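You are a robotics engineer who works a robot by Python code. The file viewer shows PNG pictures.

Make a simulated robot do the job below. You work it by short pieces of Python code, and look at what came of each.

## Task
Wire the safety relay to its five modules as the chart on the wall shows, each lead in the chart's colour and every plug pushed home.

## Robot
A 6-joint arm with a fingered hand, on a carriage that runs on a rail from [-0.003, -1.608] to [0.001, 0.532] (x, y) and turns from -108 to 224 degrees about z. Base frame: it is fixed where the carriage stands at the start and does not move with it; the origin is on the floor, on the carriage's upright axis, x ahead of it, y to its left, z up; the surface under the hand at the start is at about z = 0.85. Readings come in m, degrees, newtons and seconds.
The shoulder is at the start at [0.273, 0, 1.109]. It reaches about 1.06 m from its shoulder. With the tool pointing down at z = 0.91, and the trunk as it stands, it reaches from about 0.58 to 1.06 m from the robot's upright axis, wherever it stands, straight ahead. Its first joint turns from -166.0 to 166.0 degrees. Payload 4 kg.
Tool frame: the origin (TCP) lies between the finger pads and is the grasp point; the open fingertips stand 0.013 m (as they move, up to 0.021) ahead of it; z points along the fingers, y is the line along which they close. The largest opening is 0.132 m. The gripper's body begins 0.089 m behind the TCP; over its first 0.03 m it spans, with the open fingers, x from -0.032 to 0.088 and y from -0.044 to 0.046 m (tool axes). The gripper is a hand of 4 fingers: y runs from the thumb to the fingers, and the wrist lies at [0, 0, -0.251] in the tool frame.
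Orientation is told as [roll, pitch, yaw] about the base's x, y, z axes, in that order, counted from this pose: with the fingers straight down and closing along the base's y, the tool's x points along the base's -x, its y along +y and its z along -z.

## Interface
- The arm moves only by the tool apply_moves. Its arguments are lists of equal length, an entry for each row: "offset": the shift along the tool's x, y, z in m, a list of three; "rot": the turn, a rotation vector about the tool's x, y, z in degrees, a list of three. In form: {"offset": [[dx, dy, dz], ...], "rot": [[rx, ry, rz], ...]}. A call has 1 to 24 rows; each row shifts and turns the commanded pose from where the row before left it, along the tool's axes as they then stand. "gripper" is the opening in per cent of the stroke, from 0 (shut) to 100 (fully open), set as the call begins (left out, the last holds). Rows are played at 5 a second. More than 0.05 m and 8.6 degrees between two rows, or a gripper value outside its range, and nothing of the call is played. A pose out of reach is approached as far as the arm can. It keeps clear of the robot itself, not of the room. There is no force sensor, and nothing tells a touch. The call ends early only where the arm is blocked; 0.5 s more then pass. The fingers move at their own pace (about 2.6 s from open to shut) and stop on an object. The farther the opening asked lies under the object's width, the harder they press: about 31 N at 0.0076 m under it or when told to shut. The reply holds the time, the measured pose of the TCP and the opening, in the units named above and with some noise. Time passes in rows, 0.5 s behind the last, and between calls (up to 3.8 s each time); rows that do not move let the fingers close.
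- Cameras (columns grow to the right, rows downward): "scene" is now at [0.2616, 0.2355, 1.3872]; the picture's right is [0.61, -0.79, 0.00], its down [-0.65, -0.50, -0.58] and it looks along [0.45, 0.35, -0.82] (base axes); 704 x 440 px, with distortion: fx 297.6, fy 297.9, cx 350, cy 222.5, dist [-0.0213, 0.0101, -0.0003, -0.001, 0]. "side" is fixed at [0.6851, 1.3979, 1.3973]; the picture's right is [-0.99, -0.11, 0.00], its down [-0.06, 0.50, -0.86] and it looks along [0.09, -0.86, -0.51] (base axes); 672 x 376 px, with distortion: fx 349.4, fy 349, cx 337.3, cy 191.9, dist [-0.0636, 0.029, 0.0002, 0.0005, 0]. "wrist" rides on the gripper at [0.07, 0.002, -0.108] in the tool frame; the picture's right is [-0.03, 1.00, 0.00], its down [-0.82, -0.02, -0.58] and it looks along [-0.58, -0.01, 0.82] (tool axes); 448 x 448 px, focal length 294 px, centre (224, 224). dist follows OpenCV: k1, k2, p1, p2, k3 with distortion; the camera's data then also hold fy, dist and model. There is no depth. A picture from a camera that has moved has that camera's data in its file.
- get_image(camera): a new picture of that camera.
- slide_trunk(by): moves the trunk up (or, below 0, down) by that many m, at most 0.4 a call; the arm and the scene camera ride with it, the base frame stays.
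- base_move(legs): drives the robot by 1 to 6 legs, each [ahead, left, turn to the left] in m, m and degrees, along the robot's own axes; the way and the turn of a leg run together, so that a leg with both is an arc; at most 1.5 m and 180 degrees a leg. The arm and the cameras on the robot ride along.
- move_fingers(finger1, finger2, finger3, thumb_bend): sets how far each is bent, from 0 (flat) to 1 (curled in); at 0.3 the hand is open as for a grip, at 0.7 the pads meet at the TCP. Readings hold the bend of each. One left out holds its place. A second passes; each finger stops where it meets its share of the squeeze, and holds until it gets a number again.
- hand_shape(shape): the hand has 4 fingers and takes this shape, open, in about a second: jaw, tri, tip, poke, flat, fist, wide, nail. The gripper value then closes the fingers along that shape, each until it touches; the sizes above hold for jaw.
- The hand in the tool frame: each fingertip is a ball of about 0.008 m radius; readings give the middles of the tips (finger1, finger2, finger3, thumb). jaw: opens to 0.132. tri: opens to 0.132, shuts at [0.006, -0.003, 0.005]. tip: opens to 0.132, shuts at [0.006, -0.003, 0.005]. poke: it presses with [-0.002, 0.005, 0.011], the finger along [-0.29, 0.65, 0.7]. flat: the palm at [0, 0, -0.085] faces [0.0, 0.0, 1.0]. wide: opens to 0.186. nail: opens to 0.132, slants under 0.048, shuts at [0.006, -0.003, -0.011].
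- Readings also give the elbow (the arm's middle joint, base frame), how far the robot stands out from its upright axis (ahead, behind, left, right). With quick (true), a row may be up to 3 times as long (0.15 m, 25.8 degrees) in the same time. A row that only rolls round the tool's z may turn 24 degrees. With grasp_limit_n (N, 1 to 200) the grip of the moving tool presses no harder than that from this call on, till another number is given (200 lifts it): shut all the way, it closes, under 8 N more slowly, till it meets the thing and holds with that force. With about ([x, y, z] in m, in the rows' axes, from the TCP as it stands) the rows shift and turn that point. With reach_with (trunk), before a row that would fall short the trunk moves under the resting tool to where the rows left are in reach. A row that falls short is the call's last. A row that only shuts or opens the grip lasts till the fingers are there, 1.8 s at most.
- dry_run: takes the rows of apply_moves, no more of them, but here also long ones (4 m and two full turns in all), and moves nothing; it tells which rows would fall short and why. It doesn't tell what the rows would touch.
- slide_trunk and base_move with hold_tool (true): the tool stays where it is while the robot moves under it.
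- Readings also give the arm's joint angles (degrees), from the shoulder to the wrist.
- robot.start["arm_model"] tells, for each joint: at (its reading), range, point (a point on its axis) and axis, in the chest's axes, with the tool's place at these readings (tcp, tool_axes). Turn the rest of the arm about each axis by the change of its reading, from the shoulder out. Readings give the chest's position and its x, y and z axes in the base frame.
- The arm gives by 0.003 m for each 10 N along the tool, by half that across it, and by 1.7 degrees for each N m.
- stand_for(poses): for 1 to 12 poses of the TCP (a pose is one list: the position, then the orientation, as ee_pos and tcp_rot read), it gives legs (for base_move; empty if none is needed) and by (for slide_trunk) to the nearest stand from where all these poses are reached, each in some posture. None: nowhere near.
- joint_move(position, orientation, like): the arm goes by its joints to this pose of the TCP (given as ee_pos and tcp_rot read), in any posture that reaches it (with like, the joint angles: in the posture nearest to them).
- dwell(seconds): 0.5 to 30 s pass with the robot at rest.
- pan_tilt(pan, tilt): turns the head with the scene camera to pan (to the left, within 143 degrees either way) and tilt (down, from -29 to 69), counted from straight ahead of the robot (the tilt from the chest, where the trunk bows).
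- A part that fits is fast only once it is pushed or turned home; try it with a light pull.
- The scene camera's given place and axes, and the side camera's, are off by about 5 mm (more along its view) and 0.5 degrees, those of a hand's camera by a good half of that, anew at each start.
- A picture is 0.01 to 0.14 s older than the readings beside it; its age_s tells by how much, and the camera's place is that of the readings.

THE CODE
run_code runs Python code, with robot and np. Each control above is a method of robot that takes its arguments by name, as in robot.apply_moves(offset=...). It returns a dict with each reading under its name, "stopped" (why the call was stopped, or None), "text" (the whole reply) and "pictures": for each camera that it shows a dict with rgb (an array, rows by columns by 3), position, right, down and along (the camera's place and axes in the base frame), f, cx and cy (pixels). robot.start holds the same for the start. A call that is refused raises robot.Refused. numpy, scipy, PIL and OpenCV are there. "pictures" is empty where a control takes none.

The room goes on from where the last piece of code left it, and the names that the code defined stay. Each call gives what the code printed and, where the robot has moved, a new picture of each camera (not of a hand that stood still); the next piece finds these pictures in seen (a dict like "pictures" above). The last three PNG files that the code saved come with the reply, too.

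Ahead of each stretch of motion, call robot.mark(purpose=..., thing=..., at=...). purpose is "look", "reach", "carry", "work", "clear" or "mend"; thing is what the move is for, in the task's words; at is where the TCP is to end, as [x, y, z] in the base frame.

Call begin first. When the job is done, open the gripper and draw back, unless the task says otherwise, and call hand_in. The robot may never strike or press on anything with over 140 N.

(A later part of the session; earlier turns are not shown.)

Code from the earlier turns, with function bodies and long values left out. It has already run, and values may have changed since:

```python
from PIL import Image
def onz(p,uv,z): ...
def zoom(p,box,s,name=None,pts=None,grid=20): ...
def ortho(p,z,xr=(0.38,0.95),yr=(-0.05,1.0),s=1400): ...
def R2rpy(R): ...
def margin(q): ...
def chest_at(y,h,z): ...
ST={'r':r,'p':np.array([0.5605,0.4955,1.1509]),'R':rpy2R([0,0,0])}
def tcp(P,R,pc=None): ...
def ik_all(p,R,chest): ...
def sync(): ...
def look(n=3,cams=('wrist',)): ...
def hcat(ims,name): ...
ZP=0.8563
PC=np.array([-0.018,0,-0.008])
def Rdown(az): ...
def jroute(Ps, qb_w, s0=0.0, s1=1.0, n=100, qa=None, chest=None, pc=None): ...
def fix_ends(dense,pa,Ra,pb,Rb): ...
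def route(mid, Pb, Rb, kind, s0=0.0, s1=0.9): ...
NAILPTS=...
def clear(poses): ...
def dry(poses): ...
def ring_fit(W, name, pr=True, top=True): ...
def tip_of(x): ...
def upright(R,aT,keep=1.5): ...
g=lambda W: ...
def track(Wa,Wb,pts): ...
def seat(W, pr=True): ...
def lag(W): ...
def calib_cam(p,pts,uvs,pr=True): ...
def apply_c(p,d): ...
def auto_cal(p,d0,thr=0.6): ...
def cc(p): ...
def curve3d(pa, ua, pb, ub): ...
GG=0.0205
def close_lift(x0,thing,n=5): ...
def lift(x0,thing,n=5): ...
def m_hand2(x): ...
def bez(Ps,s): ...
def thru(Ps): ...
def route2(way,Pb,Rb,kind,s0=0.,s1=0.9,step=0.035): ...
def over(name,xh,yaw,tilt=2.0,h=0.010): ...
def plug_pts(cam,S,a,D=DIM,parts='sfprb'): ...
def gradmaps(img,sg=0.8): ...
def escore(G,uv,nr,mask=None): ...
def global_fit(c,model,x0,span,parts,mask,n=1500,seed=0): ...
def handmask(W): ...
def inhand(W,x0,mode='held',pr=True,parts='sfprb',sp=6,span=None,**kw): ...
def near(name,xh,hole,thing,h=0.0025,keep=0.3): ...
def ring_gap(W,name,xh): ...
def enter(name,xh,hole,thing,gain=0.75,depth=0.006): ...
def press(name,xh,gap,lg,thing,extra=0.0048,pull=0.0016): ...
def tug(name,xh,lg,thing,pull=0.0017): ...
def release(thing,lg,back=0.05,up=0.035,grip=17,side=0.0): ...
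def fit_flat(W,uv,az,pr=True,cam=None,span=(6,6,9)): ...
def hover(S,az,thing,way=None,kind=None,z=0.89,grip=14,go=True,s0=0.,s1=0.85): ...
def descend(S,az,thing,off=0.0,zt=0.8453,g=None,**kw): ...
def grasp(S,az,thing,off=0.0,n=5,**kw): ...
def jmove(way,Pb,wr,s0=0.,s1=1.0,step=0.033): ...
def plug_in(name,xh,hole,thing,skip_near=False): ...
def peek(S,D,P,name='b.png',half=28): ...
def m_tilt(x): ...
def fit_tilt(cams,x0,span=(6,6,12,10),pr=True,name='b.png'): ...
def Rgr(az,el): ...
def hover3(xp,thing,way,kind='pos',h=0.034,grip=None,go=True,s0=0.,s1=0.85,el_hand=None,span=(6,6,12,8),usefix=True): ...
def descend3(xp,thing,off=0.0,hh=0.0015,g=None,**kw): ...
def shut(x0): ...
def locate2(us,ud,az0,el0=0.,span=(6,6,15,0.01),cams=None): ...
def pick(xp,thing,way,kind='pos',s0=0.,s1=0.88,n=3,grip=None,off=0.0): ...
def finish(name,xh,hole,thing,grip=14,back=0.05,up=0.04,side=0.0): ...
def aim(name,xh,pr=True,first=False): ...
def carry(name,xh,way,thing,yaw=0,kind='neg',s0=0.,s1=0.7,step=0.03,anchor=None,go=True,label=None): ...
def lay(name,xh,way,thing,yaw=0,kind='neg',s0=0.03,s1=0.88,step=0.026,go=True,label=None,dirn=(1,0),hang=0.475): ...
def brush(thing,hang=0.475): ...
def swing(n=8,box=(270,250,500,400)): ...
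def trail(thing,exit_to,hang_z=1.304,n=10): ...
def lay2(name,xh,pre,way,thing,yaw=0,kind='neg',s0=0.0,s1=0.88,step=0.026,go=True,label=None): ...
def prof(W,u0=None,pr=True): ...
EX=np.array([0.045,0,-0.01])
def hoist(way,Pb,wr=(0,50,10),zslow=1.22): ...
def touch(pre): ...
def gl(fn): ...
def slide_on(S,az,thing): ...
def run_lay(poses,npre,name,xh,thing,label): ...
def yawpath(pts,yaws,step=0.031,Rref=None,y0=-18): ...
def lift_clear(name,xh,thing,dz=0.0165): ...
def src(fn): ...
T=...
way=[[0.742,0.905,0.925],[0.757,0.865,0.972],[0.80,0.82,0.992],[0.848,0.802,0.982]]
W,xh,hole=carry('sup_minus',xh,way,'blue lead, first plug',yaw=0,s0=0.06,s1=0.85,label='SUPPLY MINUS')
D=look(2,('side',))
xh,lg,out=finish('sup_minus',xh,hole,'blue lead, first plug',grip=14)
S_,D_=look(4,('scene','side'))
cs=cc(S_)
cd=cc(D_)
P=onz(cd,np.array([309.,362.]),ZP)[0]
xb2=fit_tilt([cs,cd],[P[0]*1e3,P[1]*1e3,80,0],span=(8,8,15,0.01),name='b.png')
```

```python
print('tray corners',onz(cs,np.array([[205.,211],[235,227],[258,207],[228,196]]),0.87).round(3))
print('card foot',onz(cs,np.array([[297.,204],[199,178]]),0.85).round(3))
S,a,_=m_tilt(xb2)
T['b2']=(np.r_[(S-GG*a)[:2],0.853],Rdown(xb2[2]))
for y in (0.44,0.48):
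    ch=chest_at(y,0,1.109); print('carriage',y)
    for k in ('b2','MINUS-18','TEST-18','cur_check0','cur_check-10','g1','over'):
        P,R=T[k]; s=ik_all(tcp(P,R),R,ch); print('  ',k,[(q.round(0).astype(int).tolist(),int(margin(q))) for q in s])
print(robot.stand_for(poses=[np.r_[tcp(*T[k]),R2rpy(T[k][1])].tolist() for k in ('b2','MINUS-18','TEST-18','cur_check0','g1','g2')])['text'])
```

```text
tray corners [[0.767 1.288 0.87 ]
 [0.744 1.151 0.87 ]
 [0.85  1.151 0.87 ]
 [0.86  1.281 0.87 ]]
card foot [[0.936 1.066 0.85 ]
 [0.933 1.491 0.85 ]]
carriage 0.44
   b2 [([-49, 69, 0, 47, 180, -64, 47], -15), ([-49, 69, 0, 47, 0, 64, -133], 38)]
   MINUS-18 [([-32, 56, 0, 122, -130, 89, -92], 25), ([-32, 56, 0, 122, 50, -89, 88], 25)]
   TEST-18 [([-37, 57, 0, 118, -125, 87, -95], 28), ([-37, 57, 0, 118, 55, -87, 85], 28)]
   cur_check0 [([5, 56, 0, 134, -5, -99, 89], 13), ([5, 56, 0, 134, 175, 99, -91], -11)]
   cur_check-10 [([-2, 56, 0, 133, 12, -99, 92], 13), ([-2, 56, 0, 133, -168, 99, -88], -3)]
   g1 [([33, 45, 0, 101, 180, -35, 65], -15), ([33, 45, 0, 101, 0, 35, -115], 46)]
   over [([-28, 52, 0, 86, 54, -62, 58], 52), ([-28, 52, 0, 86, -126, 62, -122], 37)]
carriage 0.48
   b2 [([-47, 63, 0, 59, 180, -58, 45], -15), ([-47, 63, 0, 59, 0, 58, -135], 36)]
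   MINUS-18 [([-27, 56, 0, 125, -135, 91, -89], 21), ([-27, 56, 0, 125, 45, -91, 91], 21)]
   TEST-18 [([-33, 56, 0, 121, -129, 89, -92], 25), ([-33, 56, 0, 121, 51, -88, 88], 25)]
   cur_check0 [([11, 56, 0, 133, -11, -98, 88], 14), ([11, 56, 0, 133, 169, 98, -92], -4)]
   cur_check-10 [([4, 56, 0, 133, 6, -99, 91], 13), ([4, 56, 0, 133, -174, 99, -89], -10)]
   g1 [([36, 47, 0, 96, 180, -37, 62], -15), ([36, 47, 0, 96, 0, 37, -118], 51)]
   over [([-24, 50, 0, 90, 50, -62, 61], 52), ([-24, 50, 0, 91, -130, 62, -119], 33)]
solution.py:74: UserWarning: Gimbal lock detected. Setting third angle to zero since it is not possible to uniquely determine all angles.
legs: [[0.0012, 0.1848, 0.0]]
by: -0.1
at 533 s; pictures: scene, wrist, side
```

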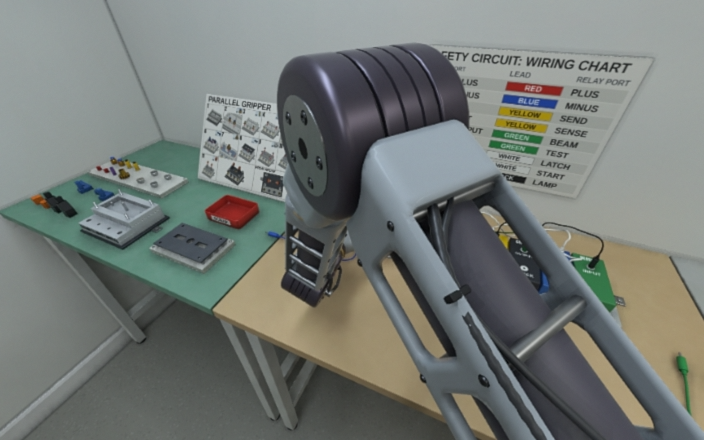

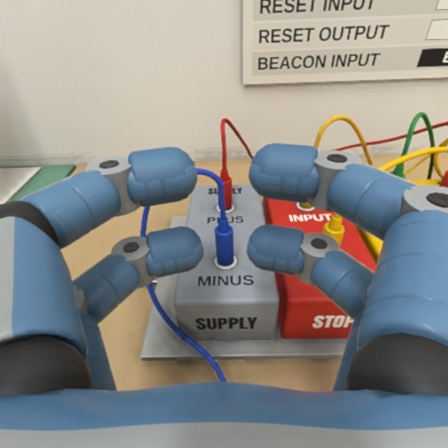

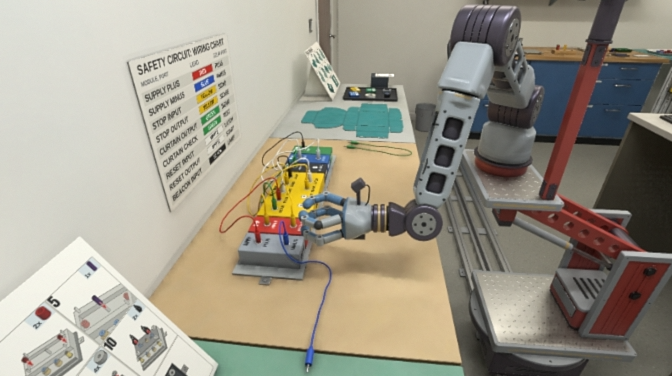

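```python
robot.mark(purpose='reach', thing='blue lead, second plug', at=(ST['p']+[0,0.125,0]).tolist())
r=robot.base_move(legs=[[0,0.125,0]]); ST['r']=r; sync(); print(r['stopped'],r['ee_pos'],r['robot x, y, heading'])
S_,D_=look(3,('scene','side')); cs=cc(S_); cd=cc(D_)
xb2n=fit_tilt([cd],xb2,span=(5,5,6,0.01),name='b.png')
S,a,_=m_tilt(xb2)
way=[[0.785,0.955,0.975],[0.773,1.0,0.968],[0.7735,1.03,0.935]]
poses=hover(S,xb2[2],'x',way=way,kind='pos',go=False,s0=0.0,s1=0.88)
print(np.array([np.r_[p+R@PC,R[:,2],R[:,0]] for p,R in poses[::3]]).round(2))
H=np.array([p+NAILPTS@R.T for p,R in poses]); print(H[...,1].max(),H[...,0].max())
```

```text
None [0.8279, 0.9208, 0.9751] [0.001, 0.4747, 0.2]
plug x,y,az,el [ 772.86 1056.94   92.24   -0.  ] score 2.48
35 rows; max ik err 2e-05 min margin 34.8 min|j6| 0.1 max dq [1. 2. 0. 4. 3. 4. 8.] q end [ -47.   61.    0.   58.   -0.   61. -135.]
  wrist x 0.575 0.774 z min 0.995 j1 min -56.0
  clearance mm [74 77 80 84 88 90 90 90 91 91 92 93 95 96 97 97 95 93 91 90 88 85 83 80 78 75 73 71 69 67 64 62 59 47 35] x max 0.836
[[ 0.82  0.92  0.96  1.    0.02 -0.08  0.08  0.05  1.  ]
 [ 0.81  0.93  0.97  0.96  0.16 -0.25  0.16  0.41  0.9 ]
 [ 0.79  0.94  0.97  0.88  0.28 -0.39  0.08  0.71  0.7 ]
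 [ 0.79  0.95  0.97  0.77  0.38 -0.52 -0.13  0.88  0.45]
 [ 0.78  0.97  0.98  0.64  0.44 -0.62 -0.42  0.89  0.19]
 [ 0.78  0.98  0.97  0.52  0.47 -0.72 -0.7   0.71 -0.04]
 [ 0.77  1.    0.97  0.39  0.46 -0.8  -0.89  0.4  -0.21]
 [ 0.77  1.01  0.96  0.27  0.42 -0.87 -0.95 -0.   -0.3 ]
 [ 0.77  1.02  0.95  0.17  0.34 -0.92 -0.86 -0.41 -0.31]
 [ 0.77  1.03  0.94  0.08  0.24 -0.97 -0.62 -0.75 -0.24]
 [ 0.77  1.03  0.92  0.03  0.11 -0.99 -0.28 -0.95 -0.12]
 [ 0.77  1.04  0.9   0.   -0.   -1.    0.04 -1.    0.  ]]
1.0731293757684128 0.8355284309456096
at 535 s; pictures: scene, wrist, side, b.png
```

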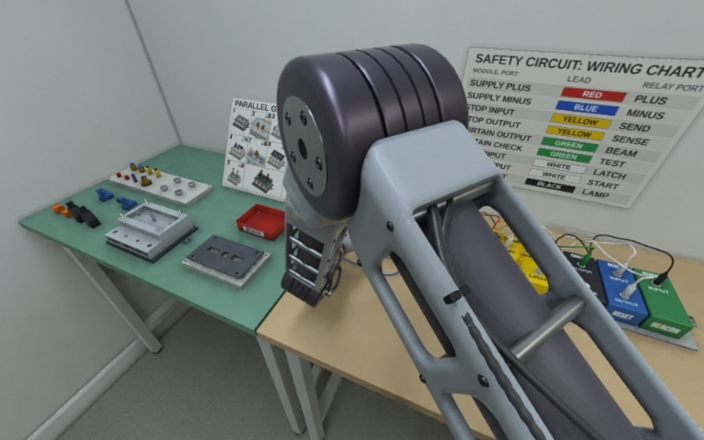

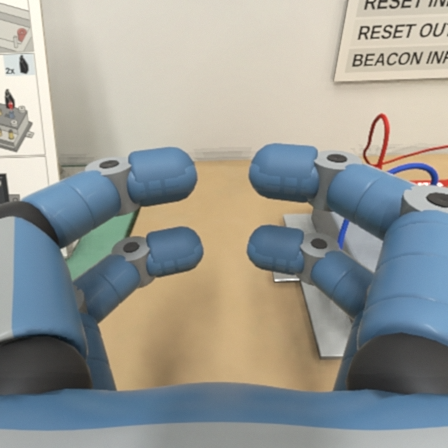

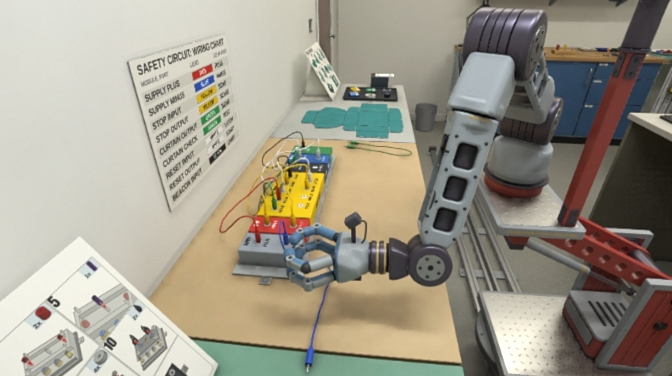

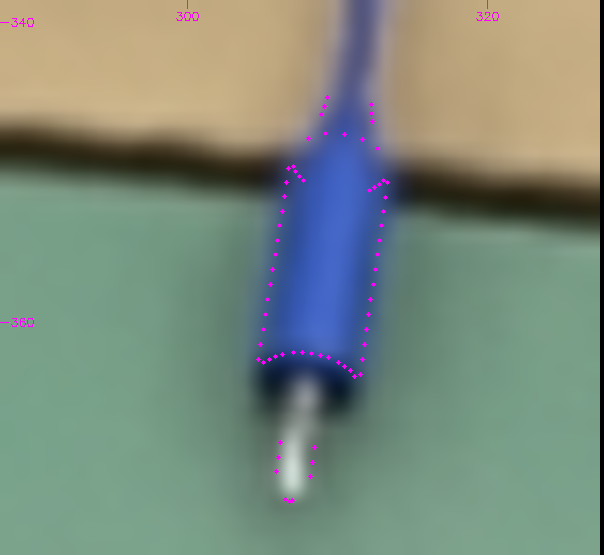

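```python
W,S2,az2=hover(S,xb2[2],'blue lead, second plug',way=way,kind='pos',s0=0.0,s1=0.88,grip=None)
print(S2,az2); lag(W)
```

```text
35 rows; max ik err 2e-05 min margin 34.8 min|j6| 0.1 max dq [1. 2. 0. 4. 3. 4. 8.] q end [ -47.   61.    0.   58.   -0.   61. -135.]
  wrist x 0.575 0.774 z min 0.995 j1 min -56.0
  clearance mm [74 77 80 84 88 90 90 90 91 91 92 93 95 96 97 97 95 93 91 90 88 85 83 80 78 75 73 71 69 67 64 62 59 47 35] x max 0.836
t 542.4 stopped None pos [0.7758 1.0199 0.8832] err mm [1.5 1.3 1.2] rot err [-0.1   0.1   0.05] w 0.0193 bend [0.7, 0.7, 0.7, 0.55]
   tips [[0.0186, 0.0178, -0.0109], [-0.0184, 0.0183, -0.011], [-0.0177, -0.0168, -0.0107], [0.0178, -0.0166, -0.0112]] q [-47.4, 61.3, 0.0, 57.1, 0.0, 61.8, -134.9] chest [0.2736, 0.4748, 1.1088]
flat [ 771.63 1057.47   91.09] rms 0.37 score 3.27
[0.7716 1.0575 0.8563] 91.0940492298178
lag mm [1.3 0.9 0.6]
at 542 s; pictures: scene, wrist, side, a.png
```

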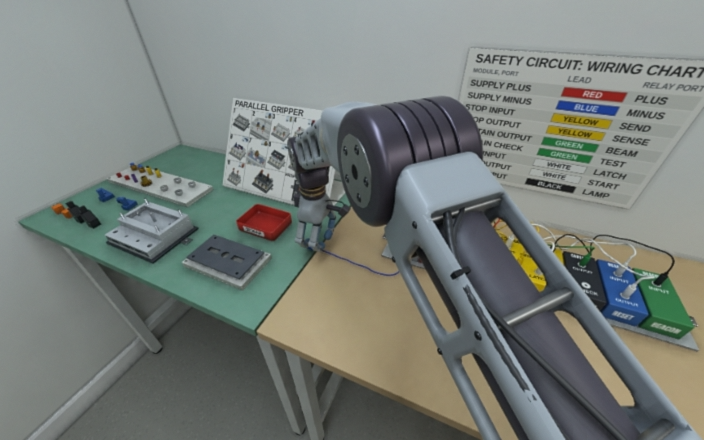

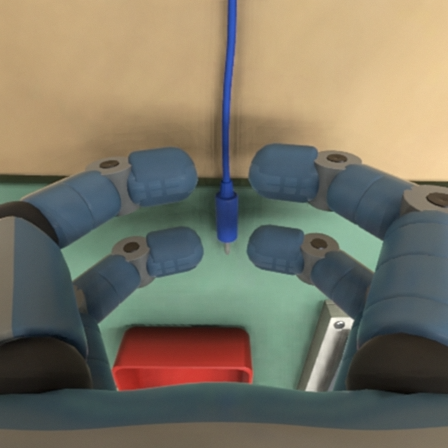

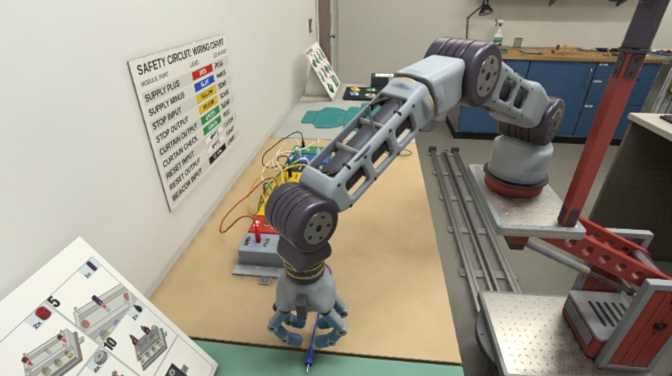

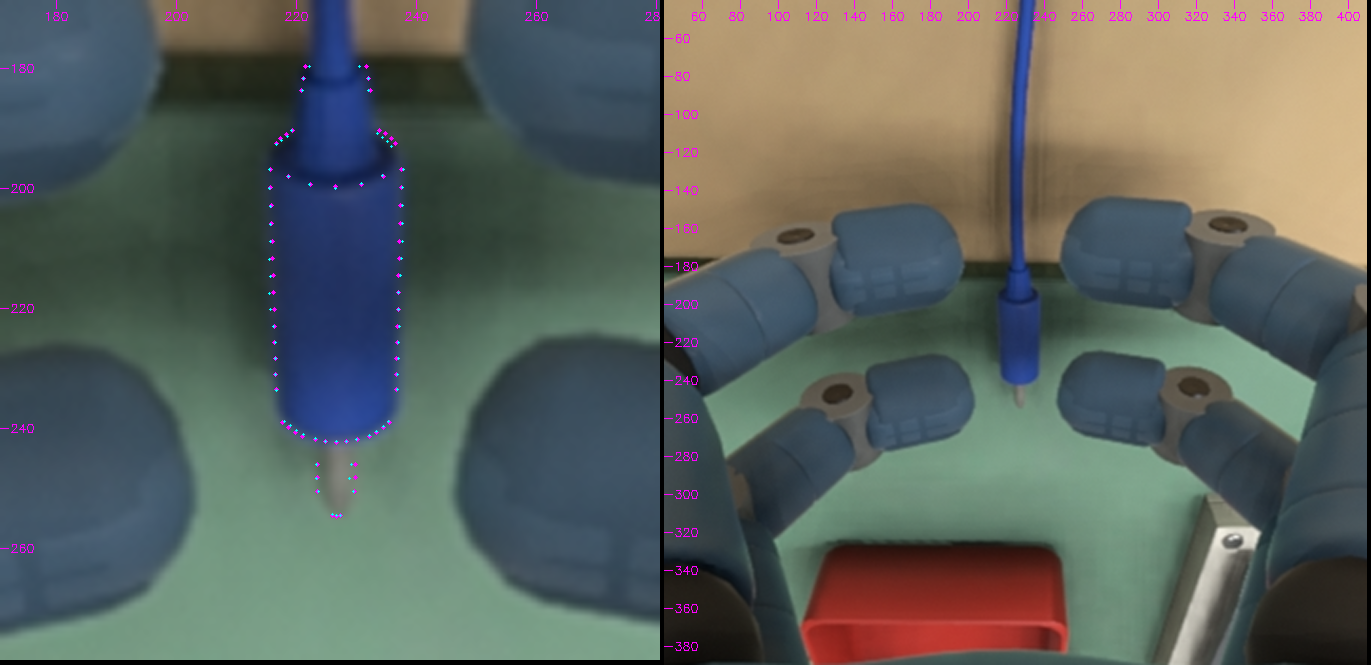

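```python
W,xh,ok=grasp(S2,az2,'blue lead, second plug',n=3); print(xh,ok)
way=[[0.785,1.015,0.95],[0.825,0.955,1.04],[0.90,0.865,1.11],[1.0,0.745,1.115],[1.062,0.635,1.07],[1.03,0.597,1.05],[0.96,0.592,1.047],[0.888,0.586,1.015]]
if ok:
    poses=carry('MINUS',xh,way,'x',yaw=-18,s0=0.03,s1=0.62,go=False,anchor='sup_minus')
    print(np.array([np.r_[p+R@PC,R[:,2],R[:,0],np.linalg.norm(p+R@EX-[0.866,0.8,0.937])] for p,R in poses[::2]]).round(2))
```

```text
t 544.0 stopped None pos [0.7726 1.0203 0.8469] err mm [0.2 1.3 1.6] rot err [-0.1  -0.1   0.01] w 0.0193 bend [0.7, 0.7, 0.7, 0.55]
   tips [[0.0186, 0.0178, -0.0109], [-0.0184, 0.0183, -0.011], [-0.0177, -0.0168, -0.0107], [0.0178, -0.0166, -0.0112]] q [-47.5, 63.8, 0.0, 57.7, 0.0, 58.6, -133.5] chest [0.2736, 0.4748, 1.1088]
lag mm [1.  1.1 1.3]
in hand g,y,h,pitch,yaw,r [ 20.42  -0.48  -1.18 -90.32   0.67   5.99] rms 0.46 score 3.26 tip [-52.41  -0.08  -9.37]
t 545.8 stopped None pos [0.7725 1.0203 0.8471] err mm [0.1 1.3 1.8] rot err [-0.1  -0.1   0.01] w 0.0029 bend [0.75, 0.73, 0.73, 0.61]
   tips [[0.0182, 0.0061, -0.0111], [-0.0176, 0.0121, -0.0113], [-0.018, -0.0125, -0.0123], [0.0179, -0.0078, -0.0115]] q [-47.6, 63.8, 0.0, 57.7, -0.1, 58.6, -133.5] chest [0.2736, 0.4748, 1.1088]
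in hand g,y,h,pitch,yaw,r [ 20.36   0.38  -1.18 -90.45   2.04   5.71] rms 0.38 score 2.7 tip [-52.33   1.6   -9.45]
front gap 24.6 [[0.0182, 0.0061, -0.0111], [-0.0176, 0.0121, -0.0113], [-0.018, -0.0125, -0.0123], [0.0179, -0.0078, -0.0115]]
t 546.9 stopped None pos [0.7725 1.019  0.8701] err mm [0.1 0.  0.8] rot err [-0.1  -0.1   0.01] w 0.0022 bend [0.75, 0.73, 0.73, 0.61]
   tips [[0.0182, 0.0061, -0.0111], [-0.0176, 0.0121, -0.0113], [-0.018, -0.0125, -0.0123], [0.0183, -0.0072, -0.0106]] q [-47.5, 61.8, 0.0, 58.0, 0.0, 60.2, -133.6] chest [0.2736, 0.4748, 1.1087]
in hand g,y,h,pitch,yaw,r [ 20.03   0.32  -1.17 -89.82   2.14   5.74] rms 0.3 score 3.11 tip [-52.01   1.59  -9.07]
front gap 24.6
held
[ 20.0347   0.3222  -1.1709 -89.8225   2.1377   5.741 ] True
47 rows; max ik err 1e-05 min margin 19.2 min|j6| 1.5 max dq [3. 4. 0. 6. 4. 4. 6.] q end [-28.  50.   0. 127.  46. -84.  89.]
  wrist x 0.639 0.833 z min 0.977 j1 min -47.0
  clearance mm [ 35  55  68  81  93 104 114 124 134 143 153 162 172 179 187 172 175 177 179 172 175 177 179 181 182 184 185 185 186 188 188 185 177 169 159 147 134 122 116 115 110 104
  91  69  41  19   8] x max 1.076
span max 0.288
[[ -47.   60.    0.   59.   -0.   60. -134.]
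 [ -45.   51.    0.   71.    5.   51. -118.]
 [ -43.   43.    0.   81.   10.   40. -101.]
 [ -41.   37.    0.   89.   15.   29.  -84.]
 [ -39.   33.    0.   95.   20.   19.  -68.]
 [ -37.   29.    0.  100.   25.    8.  -51.]
 [ -36.   28.    0.  103.   29.   -2.  -34.]
 [ -34.   28.    0.  104.   35.  -13.  -17.]
 [ -33.   29.    0.  105.   40.  -23.    0.]
 [ -31.   32.    0.  103.   45.  -34.   18.]
 [ -30.   37.    0.   99.   50.  -45.   35.]
 [ -28.   44.    0.   93.   55.  -57.   53.]
 [ -22.   47.    0.   95.   49.  -59.   64.]
 [ -21.   42.    0.  111.   44.  -66.   73.]
 [ -25.   39.    0.  125.   45.  -75.   81.]
 [ -27.   49.    0.  127.   46.  -84.   89.]]
[[ 0.77  1.03  0.89  0.01  0.01 -1.    0.01 -1.   -0.01  0.2 ]
 [ 0.78  1.02  0.93  0.03  0.09 -1.   -0.2  -0.98 -0.1   0.19]
 [ 0.79  1.01  0.96  0.08  0.19 -0.98 -0.45 -0.87 -0.2   0.19]
 [ 0.8   1.    0.98  0.13  0.27 -0.95 -0.66 -0.7  -0.29  0.19]
 [ 0.81  0.98  1.01  0.2   0.34 -0.92 -0.81 -0.46 -0.35  0.19]
 [ 0.82  0.96  1.03  0.28  0.4  -0.87 -0.91 -0.19 -0.38  0.2 ]
 [ 0.83  0.94  1.05  0.37  0.43 -0.82 -0.93  0.09 -0.37  0.2 ]
 [ 0.85  0.93  1.07  0.46  0.46 -0.76 -0.88  0.37 -0.31  0.2 ]
 [ 0.87  0.9   1.09  0.55  0.46 -0.7  -0.77  0.6  -0.21  0.2 ]
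 [ 0.88  0.88  1.1   0.64  0.44 -0.63 -0.61  0.79 -0.08  0.21]
 [ 0.9   0.86  1.11  0.73  0.4  -0.55 -0.42  0.9   0.09  0.22]
 [ 0.92  0.84  1.12  0.81  0.34 -0.48 -0.23  0.93  0.27  0.23]
 [ 0.94  0.81  1.12  0.87  0.26 -0.41 -0.05  0.89  0.46  0.24]
 [ 0.96  0.79  1.12  0.93  0.16 -0.34  0.1   0.76  0.64  0.25]
 [ 0.98  0.76  1.12  0.96  0.05 -0.27  0.19  0.58  0.79  0.26]
 [ 1.01  0.74  1.11  0.98 -0.07 -0.2   0.21  0.36  0.91  0.28]
 [ 1.03  0.71  1.1   0.97 -0.2  -0.12  0.15  0.13  0.98  0.3 ]
 [ 1.05  0.68  1.09  0.95 -0.31 -0.06  0.04 -0.05  1.    0.31]
 [ 1.06  0.63  1.07  0.95 -0.31 -0.06  0.04 -0.05  1.    0.32]
 [ 1.02  0.59  1.05  0.95 -0.31 -0.06  0.04 -0.05  1.    0.31]
 [ 0.96  0.59  1.05  0.95 -0.31 -0.06  0.04 -0.05  1.    0.29]
 [ 0.9   0.59  1.03  0.95 -0.31 -0.06  0.04 -0.05  1.    0.27]
 [ 0.87  0.59  0.98  0.95 -0.31 -0.06  0.04 -0.05  1.    0.24]
 [ 0.87  0.59  0.95  0.95 -0.31 -0.06  0.04 -0.05  1.    0.22]]
at 547 s; pictures: scene, wrist, side, a.png
```

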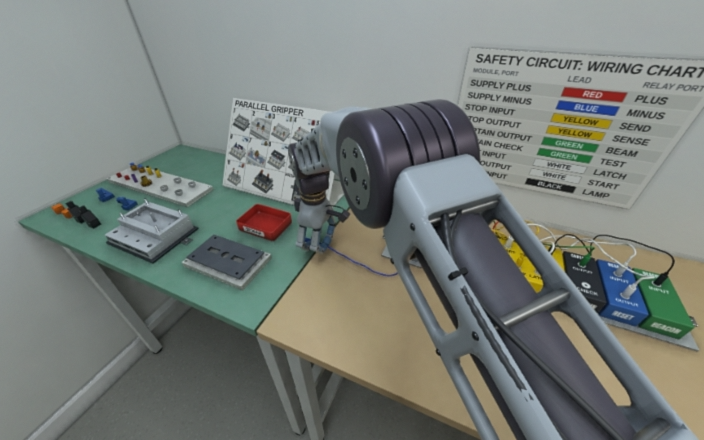

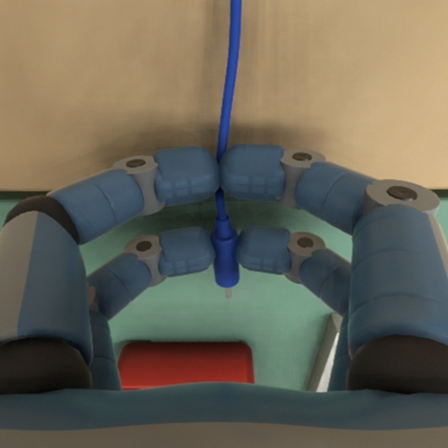

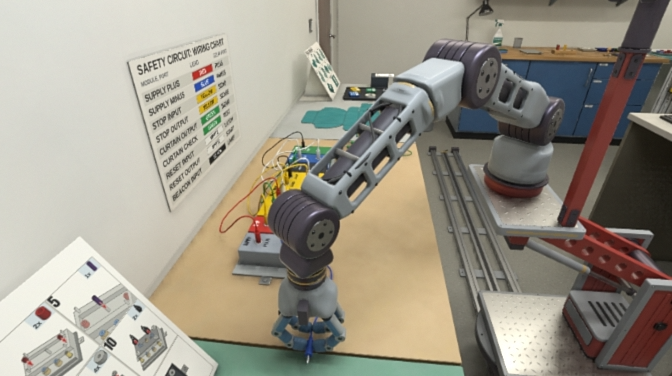

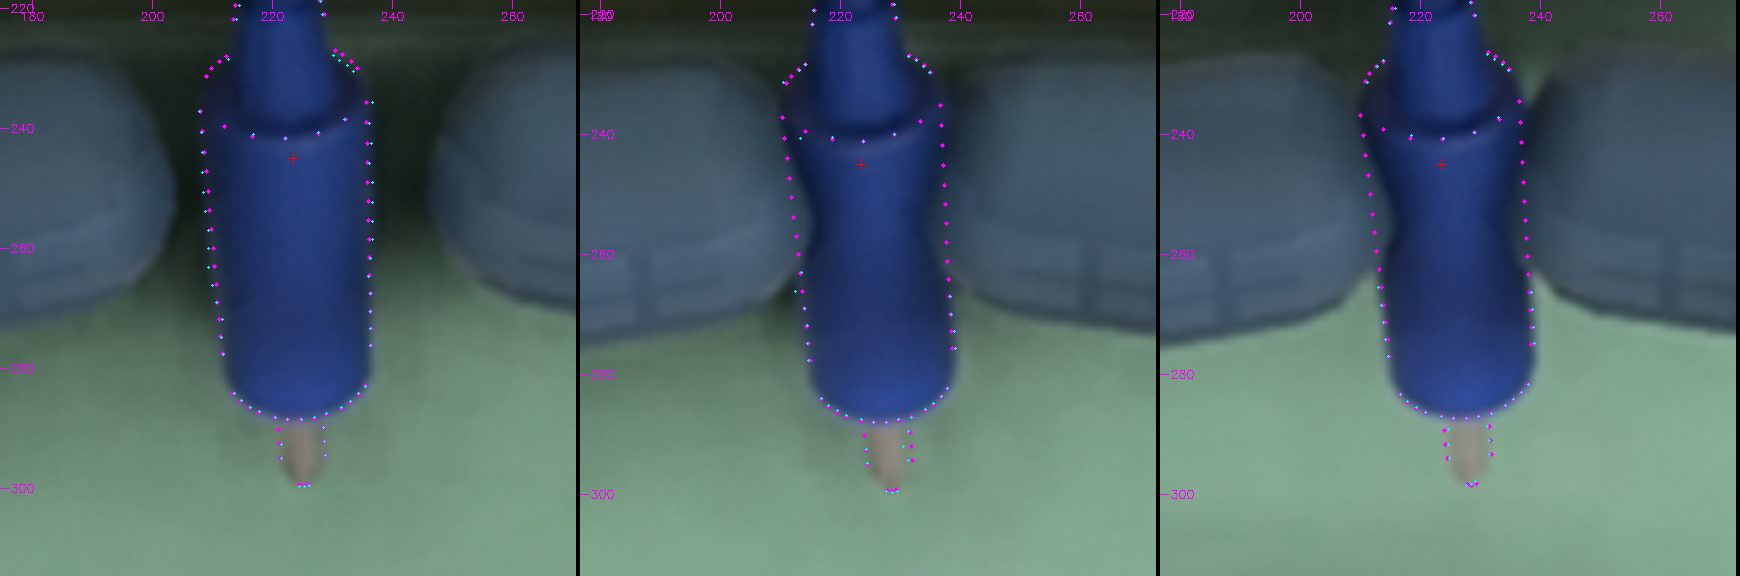

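```python
way=[[0.783,1.015,0.96],[0.808,0.955,1.11],[0.86,0.86,1.235],[0.95,0.755,1.232],[1.035,0.665,1.14],[1.062,0.612,1.068],[1.025,0.594,1.049],[0.96,0.592,1.047],[0.888,0.586,1.015]]
poses=carry('MINUS',xh,way,'x',yaw=-18,s0=0.03,s1=0.68,go=False,anchor='sup_minus')
print(np.array([np.r_[p+R@PC,R[:,2],R[:,0],np.linalg.norm(p+R@EX-[0.866,0.8,0.937])] for p,R in poses[::2]]).round(2))
print([round(np.linalg.norm(b[0]-a[0]),3) for a,b in zip(poses[:-1],poses[1:])])
```

```text
47 rows; max ik err 6e-05 min margin 19.2 min|j6| 0.1 max dq [2. 4. 0. 6. 4. 4. 8.] q end [-28.  50.   0. 127.  46. -84.  89.]
  wrist x 0.639 0.834 z min 0.977 j1 min -47.0
  clearance mm [ 35  59  77  95 112 129 145 161 177 193 209 226 243 258 274 289 304 318 286 293 298 302 303 302 300 296 292 286 279 271 262 245 226 206 184 162 139 123 115 115 110 104
  91  69  41  19   8] x max 1.077
span max 0.309
[[ -47.   60.    0.   59.   -0.   60. -134.]
 [ -45.   50.    0.   71.    4.   51. -120.]
 [ -43.   40.    0.   82.    9.   41. -102.]
 [ -41.   32.    0.   91.   14.   30.  -85.]
 [ -40.   25.    0.   98.   19.   20.  -69.]
 [ -39.   19.    0.  103.   23.   10.  -52.]
 [ -37.   15.    0.  106.   31.   -0.  -38.]
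 [ -34.   14.    0.  108.   33.  -10.  -19.]
 [ -31.   17.    0.  107.   38.  -20.   -2.]
 [ -29.   22.    0.  106.   43.  -31.   15.]
 [ -27.   29.    0.  103.   48.  -43.   34.]
 [ -26.   39.    0.   97.   54.  -55.   54.]
 [ -21.   46.    0.   95.   48.  -58.   64.]
 [ -22.   42.    0.  111.   44.  -66.   73.]
 [ -25.   39.    0.  125.   45.  -75.   81.]
 [ -27.   49.    0.  127.   46.  -84.   89.]]
[[ 0.77  1.03  0.89  0.01  0.01 -1.    0.01 -1.   -0.01  0.2 ]
 [ 0.78  1.02  0.94  0.04  0.09 -1.   -0.17 -0.98 -0.09  0.19]
 [ 0.79  1.01  0.98  0.09  0.19 -0.98 -0.42 -0.88 -0.21  0.19]
 [ 0.79  1.    1.01  0.15  0.28 -0.95 -0.63 -0.72 -0.31  0.2 ]
 [ 0.8   0.98  1.05  0.22  0.36 -0.91 -0.78 -0.49 -0.39  0.21]
 [ 0.8   0.96  1.09  0.31  0.43 -0.85 -0.88 -0.22 -0.43  0.23]
 [ 0.81  0.95  1.13  0.4   0.48 -0.78 -0.9   0.06 -0.43  0.25]
 [ 0.82  0.93  1.16  0.5   0.52 -0.7  -0.87  0.33 -0.37  0.27]
 [ 0.83  0.9   1.2   0.59  0.53 -0.61 -0.78  0.57 -0.27  0.29]
 [ 0.85  0.88  1.22  0.69  0.51 -0.52 -0.65  0.75 -0.11  0.31]
 [ 0.87  0.85  1.24  0.77  0.47 -0.44 -0.49  0.87  0.07  0.33]
 [ 0.89  0.82  1.25  0.84  0.4  -0.36 -0.31  0.91  0.27  0.34]
 [ 0.92  0.79  1.24  0.91  0.3  -0.3  -0.13  0.87  0.47  0.34]
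 [ 0.95  0.76  1.23  0.95  0.19 -0.24  0.02  0.76  0.65  0.35]
 [ 0.97  0.73  1.21  0.98  0.07 -0.19  0.12  0.58  0.81  0.35]
 [ 1.    0.7   1.19  0.99 -0.06 -0.15  0.16  0.36  0.92  0.35]
 [ 1.02  0.68  1.16  0.97 -0.2  -0.1   0.12  0.12  0.98  0.34]
 [ 1.05  0.65  1.12  0.95 -0.31 -0.06  0.04 -0.05  1.    0.34]
 [ 1.06  0.62  1.07  0.95 -0.31 -0.06  0.04 -0.05  1.    0.34]
 [ 1.02  0.59  1.05  0.95 -0.31 -0.06  0.04 -0.05  1.    0.31]
 [ 0.96  0.59  1.05  0.95 -0.31 -0.06  0.04 -0.05  1.    0.29]
 [ 0.9   0.59  1.03  0.95 -0.31 -0.06  0.04 -0.05  1.    0.27]
 [ 0.87  0.59  0.98  0.95 -0.31 -0.06  0.04 -0.05  1.    0.24]
 [ 0.87  0.59  0.95  0.95 -0.31 -0.06  0.04 -0.05  1.    0.22]]
[np.float64(0.026), np.float64(0.02), np.float64(0.02), np.float64(0.019), np.float64(0.019), np.float64(0.019), np.float64(0.019), np.float64(0.019), np.float64(0.019), np.float64(0.02), np.float64(0.02), np.float64(0.021), np.float64(0.021), np.float64(0.021), np.float64(0.021), np.float64(0.021), np.float64(0.021), np.float64(0.02), np.float64(0.02), np.float64(0.021), np.float64(0.021), np.float64(0.022), np.float64(0.023), np.float64(0.023), np.float64(0.023), np.float64(0.023), np.float64(0.023), np.float64(0.023), np.float64(0.023), np.float64(0.024), np.float64(0.025), np.float64(0.026), np.float64(0.027), np.float64(0.029), np.float64(0.03), np.float64(0.029), np.float64(0.029), np.float64(0.03), np.float64(0.03), np.float64(0.03), np.float64(0.03), np.float64(0.03), np.float64(0.029), np.float64(0.03), np.float64(0.022), np.float64(0.01)]
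at 547 s; pictures: none, as the robot has not moved
```

```python
W,xh,hole=carry('MINUS',xh,way,'blue lead, second plug',yaw=-18,s0=0.03,s1=0.68,anchor='sup_minus',step=0.029,label='relay MINUS')
D=look(2,('side',)); hcat([zoom(D,(200,110,400,290),5),zoom(W,(0,60,448,400),2.2,grid=50)],'b.png')
```

```text
48 rows; max ik err 1e-05 min margin 19.2 min|j6| 0.8 max dq [2. 4. 0. 5. 3. 4. 6.] q end [-28.  50.   0. 127.  46. -84.  89.]
  wrist x 0.639 0.836 z min 0.977 j1 min -47.0
  clearance mm [ 34  58  76  93 111 127 143 159 174 190 206 223 240 255 270 286 300 315 284 291 297 301 303 303 301 298 294 289 282 275 266 253 235 215 194 174 152 131 119 115 115 109
 102  88  66  39  18   8] x max 1.079
span max 0.309
t 557.9 stopped None pos [0.8786 0.5885 0.9637] err mm [ 1.2 -0.1  1.1] rot err [0.07 0.2  0.02] w 0.0013 bend [0.76, 0.74, 0.74, 0.86]
   tips [[0.0179, 0.0051, -0.0109], [-0.0181, 0.0109, -0.0118], [-0.0174, -0.0116, -0.0119], [0.0177, -0.0071, -0.011]] q [-27.5, 49.9, 0.0, 126.6, 45.7, -84.1, 89.2] chest [0.2736, 0.4748, 1.1088]
lag mm [ 1.6 -0.1  1.3]
in hand g,y,h,pitch,yaw,r [ 20.36   0.4   -1.17 -87.24   0.57   5.76] rms 0.21 score 3.64 tip [-52.37   0.75  -7.51]
hole [0.8651 0.5922 0.8996] vs board [-1.  -0.3 -2.6] ring by size z 0.8979 hole-tip mm [ -2.6   -0.43 -11.18] axis [-0.002  0.022 -1.   ]
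at 558 s; pictures: scene, wrist, side, a.png, b.png
```

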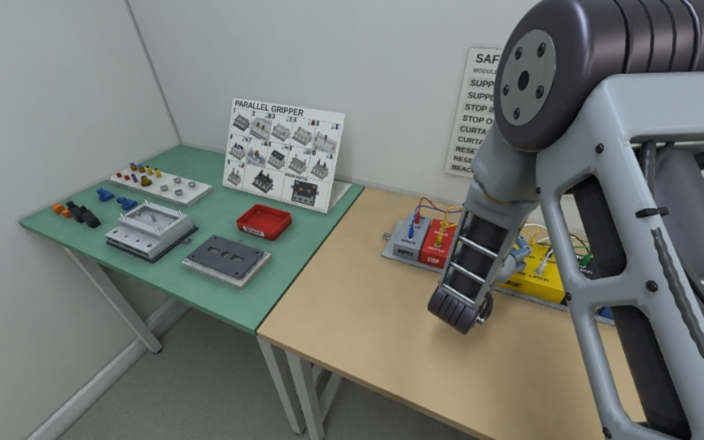

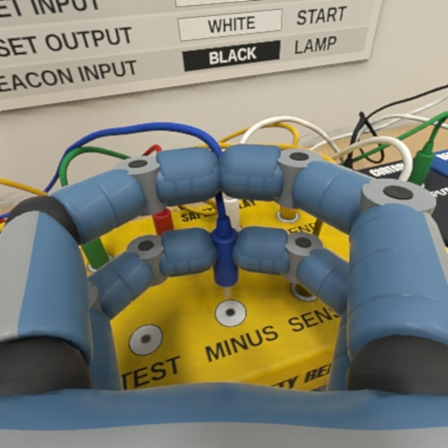

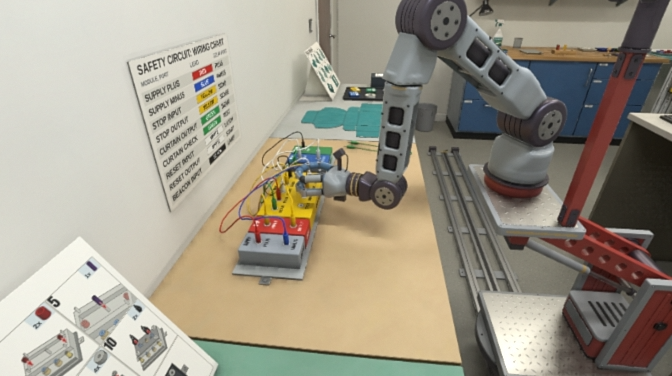

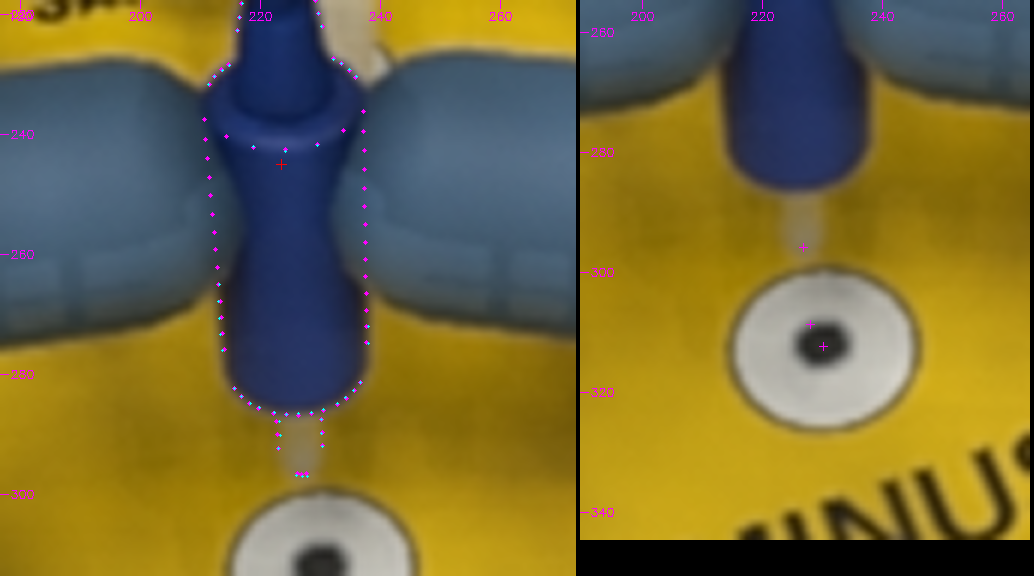

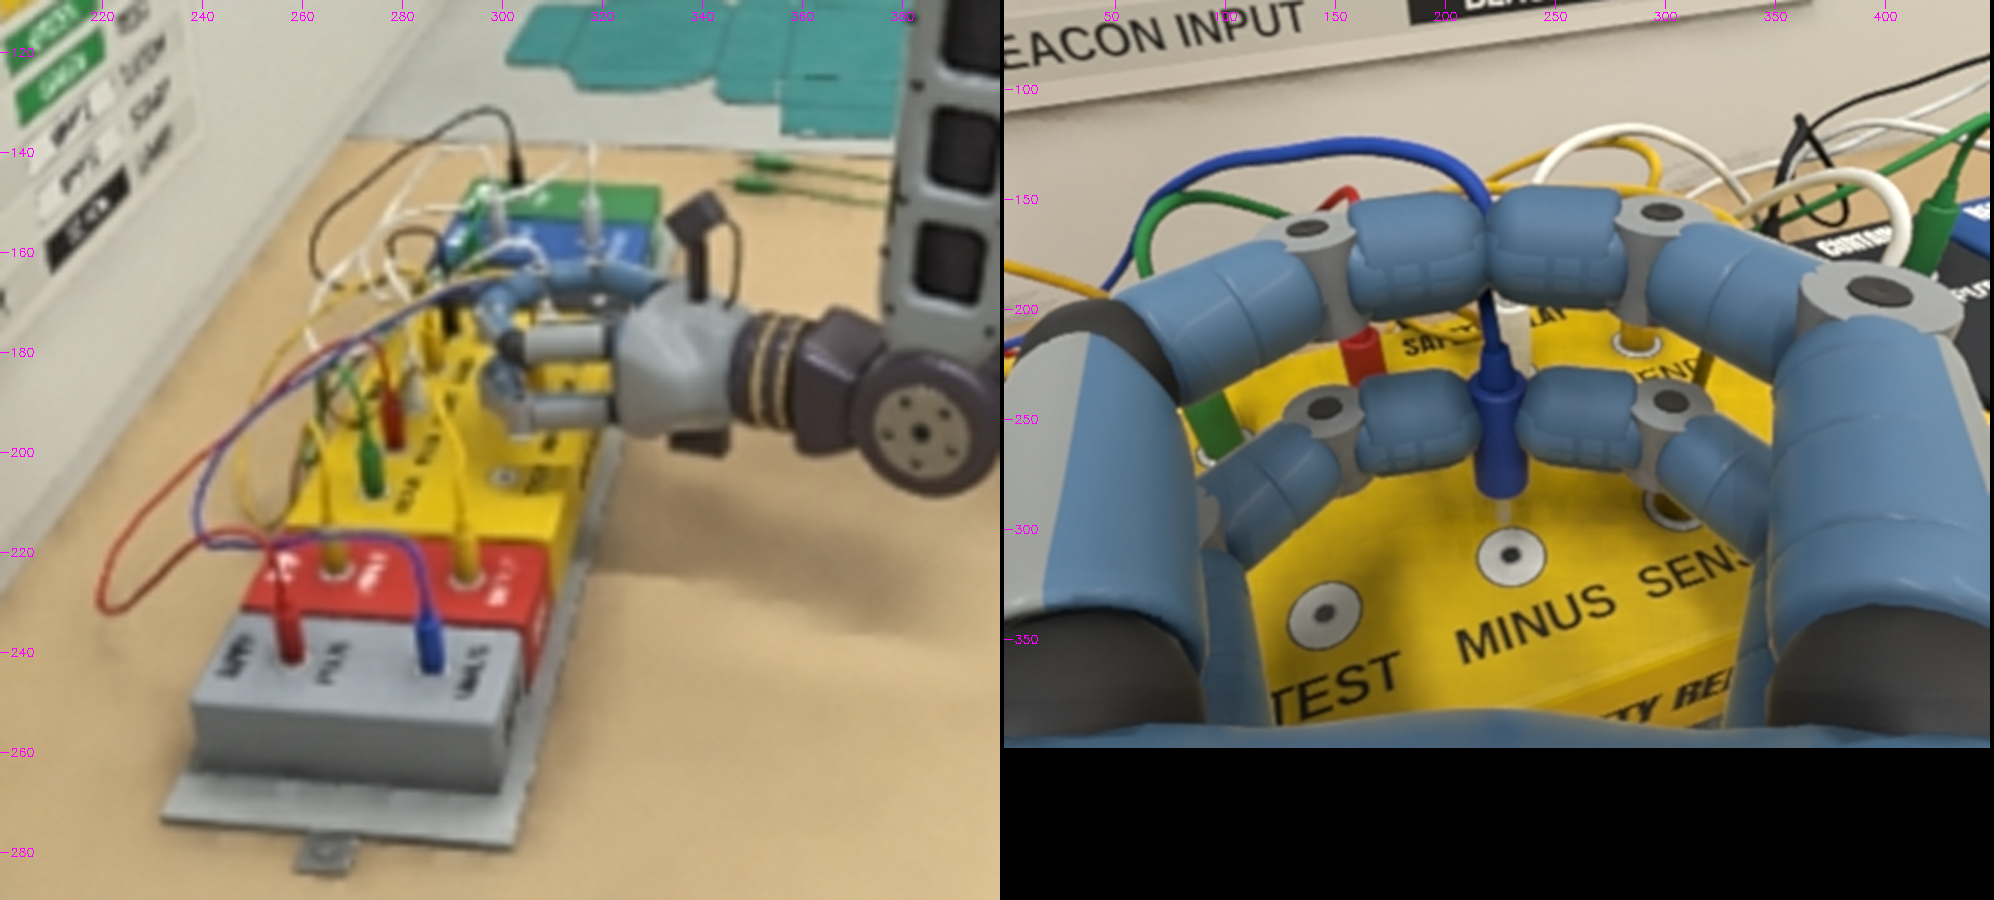

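```python
xh,lg,out=finish('MINUS',xh,hole,'blue lead, second plug',grip=14)
```

```text
t 559.1 stopped None pos [0.8755 0.5892 0.9568] err mm [ 0.6 -0.   2.8] rot err [-0.1   0.04  0.24] w 0.0013 bend [0.76, 0.74, 0.74, 0.86]
   tips [[0.0179, 0.0051, -0.0109], [-0.0181, 0.0109, -0.0118], [-0.0174, -0.0116, -0.0119], [0.0177, -0.0071, -0.011]] q [-27.9, 51.4, 0.0, 126.4, 46.0, -85.4, 88.9] chest [0.2736, 0.4748, 1.1087]
lag mm [0.5 0.8 1.4]
in hand g,y,h,pitch,yaw,r [ 20.36   0.4   -1.17 -87.29   0.59   5.74] rms 0.37 score 3.39 tip [-52.37   0.75  -7.54]
hole [0.8655 0.5919 0.8996] vs board [-0.6 -0.6 -2.6] ring by size z 0.8978 hole-tip mm [ 0.47 -0.28 -2.5 ] axis [-0.006  0.002 -1.   ]
t 560.3 stopped None pos [0.8767 0.5897 0.9471] err mm [1.4 0.7 1.6] rot err [-0.19 -0.03  0.04] w 0.0012 bend [0.76, 0.73, 0.74, 0.86]
   tips [[0.0179, 0.0051, -0.0109], [-0.0181, 0.0109, -0.0118], [-0.0174, -0.0116, -0.0119], [0.0177, -0.0071, -0.011]] q [-27.9, 52.5, 0.0, 125.8, 46.1, -85.8, 89.2] chest [0.2734, 0.4748, 1.1088]
lag mm [1.2 0.7 2.2]
in hand g,y,h,pitch,yaw,r [ 20.01   0.47  -1.17 -86.75   1.75   5.79] rms 0.34 score 3.32 tip [-52.     1.51  -7.24]
gap shoulder-ring mm 9.6 side 0.0 score 31.7
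t 561.8 stopped None pos [0.8765 0.5901 0.9388] err mm [1.2 1.1 6.2] rot err [-0.13 -0.17  0.04] w 0.0 bend [0.77, 0.74, 0.74, 0.86]
   tips [[0.018, 0.0037, -0.0122], [-0.0181, 0.0109, -0.0118], [-0.018, -0.0101, -0.0121], [0.0185, -0.0057, -0.0104]] q [-27.9, 54.0, 0.0, 125.2, 45.9, -86.5, 89.9] chest [0.2732, 0.4747, 1.1089]
lag mm [1.  1.4 5.3]
in hand g,y,h,pitch,yaw,r [ 20.1    0.9   -1.17 -87.55   0.65   5.73] rms 0.15 score 3.47 tip [-52.11   1.29  -7.71]
gap shoulder-ring mm -0.2 side 0.0 score 29.2
t 562.5 stopped None pos [0.8761 0.5905 0.9391] err mm [ 0.8  1.5 -0.2] rot err [-0.12  0.27  0.05] w 0.0 bend [0.77, 0.73, 0.74, 0.86]
   tips [[0.018, 0.0037, -0.0122], [-0.0181, 0.0109, -0.0118], [-0.018, -0.0101, -0.0121], [0.0185, -0.0057, -0.0104]] q [-28.0, 53.7, 0.0, 125.4, 46.1, -86.2, 89.7] chest [0.2738, 0.4748, 1.1086]
lag mm [ 0.7  1.3 -0.4]
in hand g,y,h,pitch,yaw,r [ 20.1    1.    -1.17 -86.63   0.67   5.72] rms 0.16 score 3.49 tip [-52.11   1.39  -7.17]
gap shoulder-ring mm -0.4 side 0.0 score 28.4
check the pull
in hand g,y,h,pitch,yaw,r [ 20.1    1.    -1.18 -86.62   0.7    5.72] rms 0.16 score 3.5 tip [-52.11   1.42  -7.17]
gap shoulder-ring mm -0.4 side 0.0 score 28.2
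not released
at 563 s; pictures: scene, wrist, side, a.png
```

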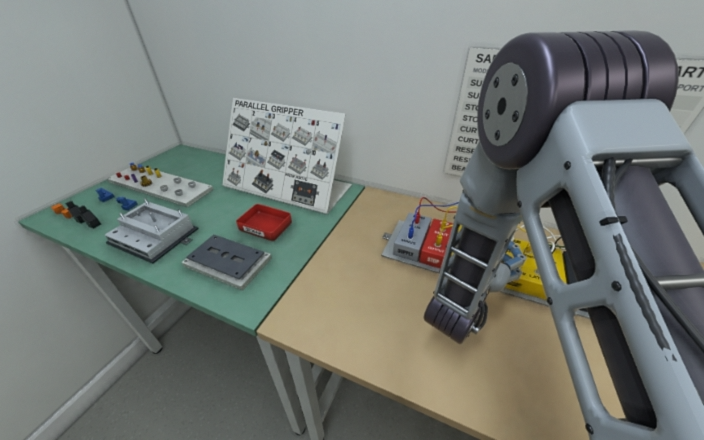

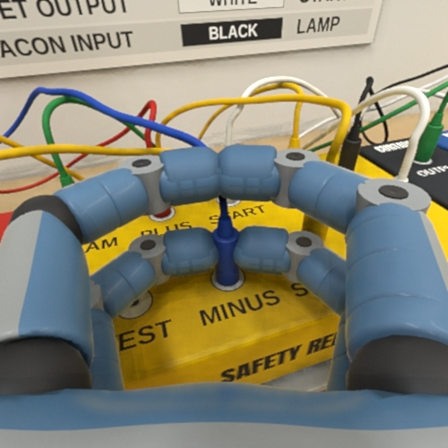

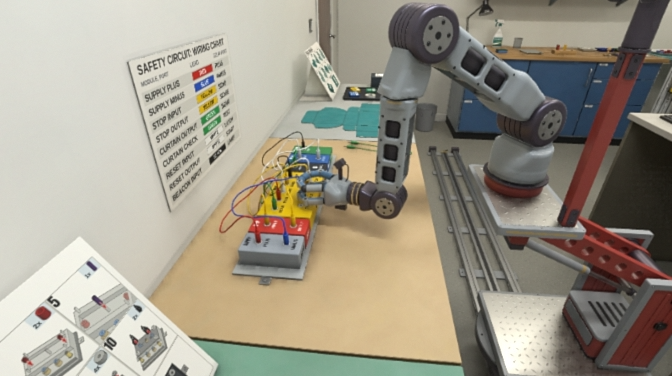

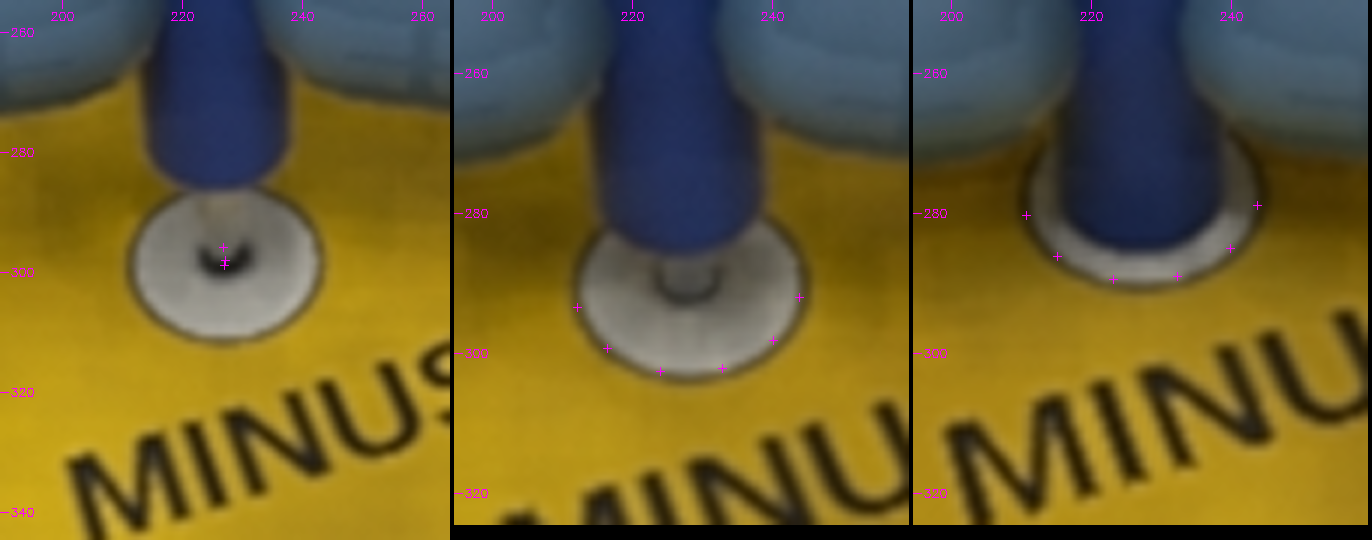

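```python
ST['p']=ST['p']+[0.0008,0.0007,0.0011]
W,D,Sx=release('blue lead, second plug',lg-[0.8,0.7,1.1],back=0.05,up=0.04,grip=14)
lag(W)
```

```text
t 564.4 stopped None pos [0.8288 0.6065 0.9782] err mm [ 0.3  1.3 -0.7] rot err [-0.07  0.14 -0.16] w 0.0187 bend [0.7, 0.7, 0.7, 0.55]
   tips [[0.0179, 0.0172, -0.0112], [-0.017, 0.0183, -0.0104], [-0.0185, -0.0173, -0.01], [0.0184, -0.0169, -0.0112]] q [-33.4, 47.2, 0.0, 132.8, 51.4, -86.9, 90.5] chest [0.2736, 0.4748, 1.1087]
lag mm [-0.   0.6 -0.9]
at 564 s; pictures: scene, wrist, side, a.png
```

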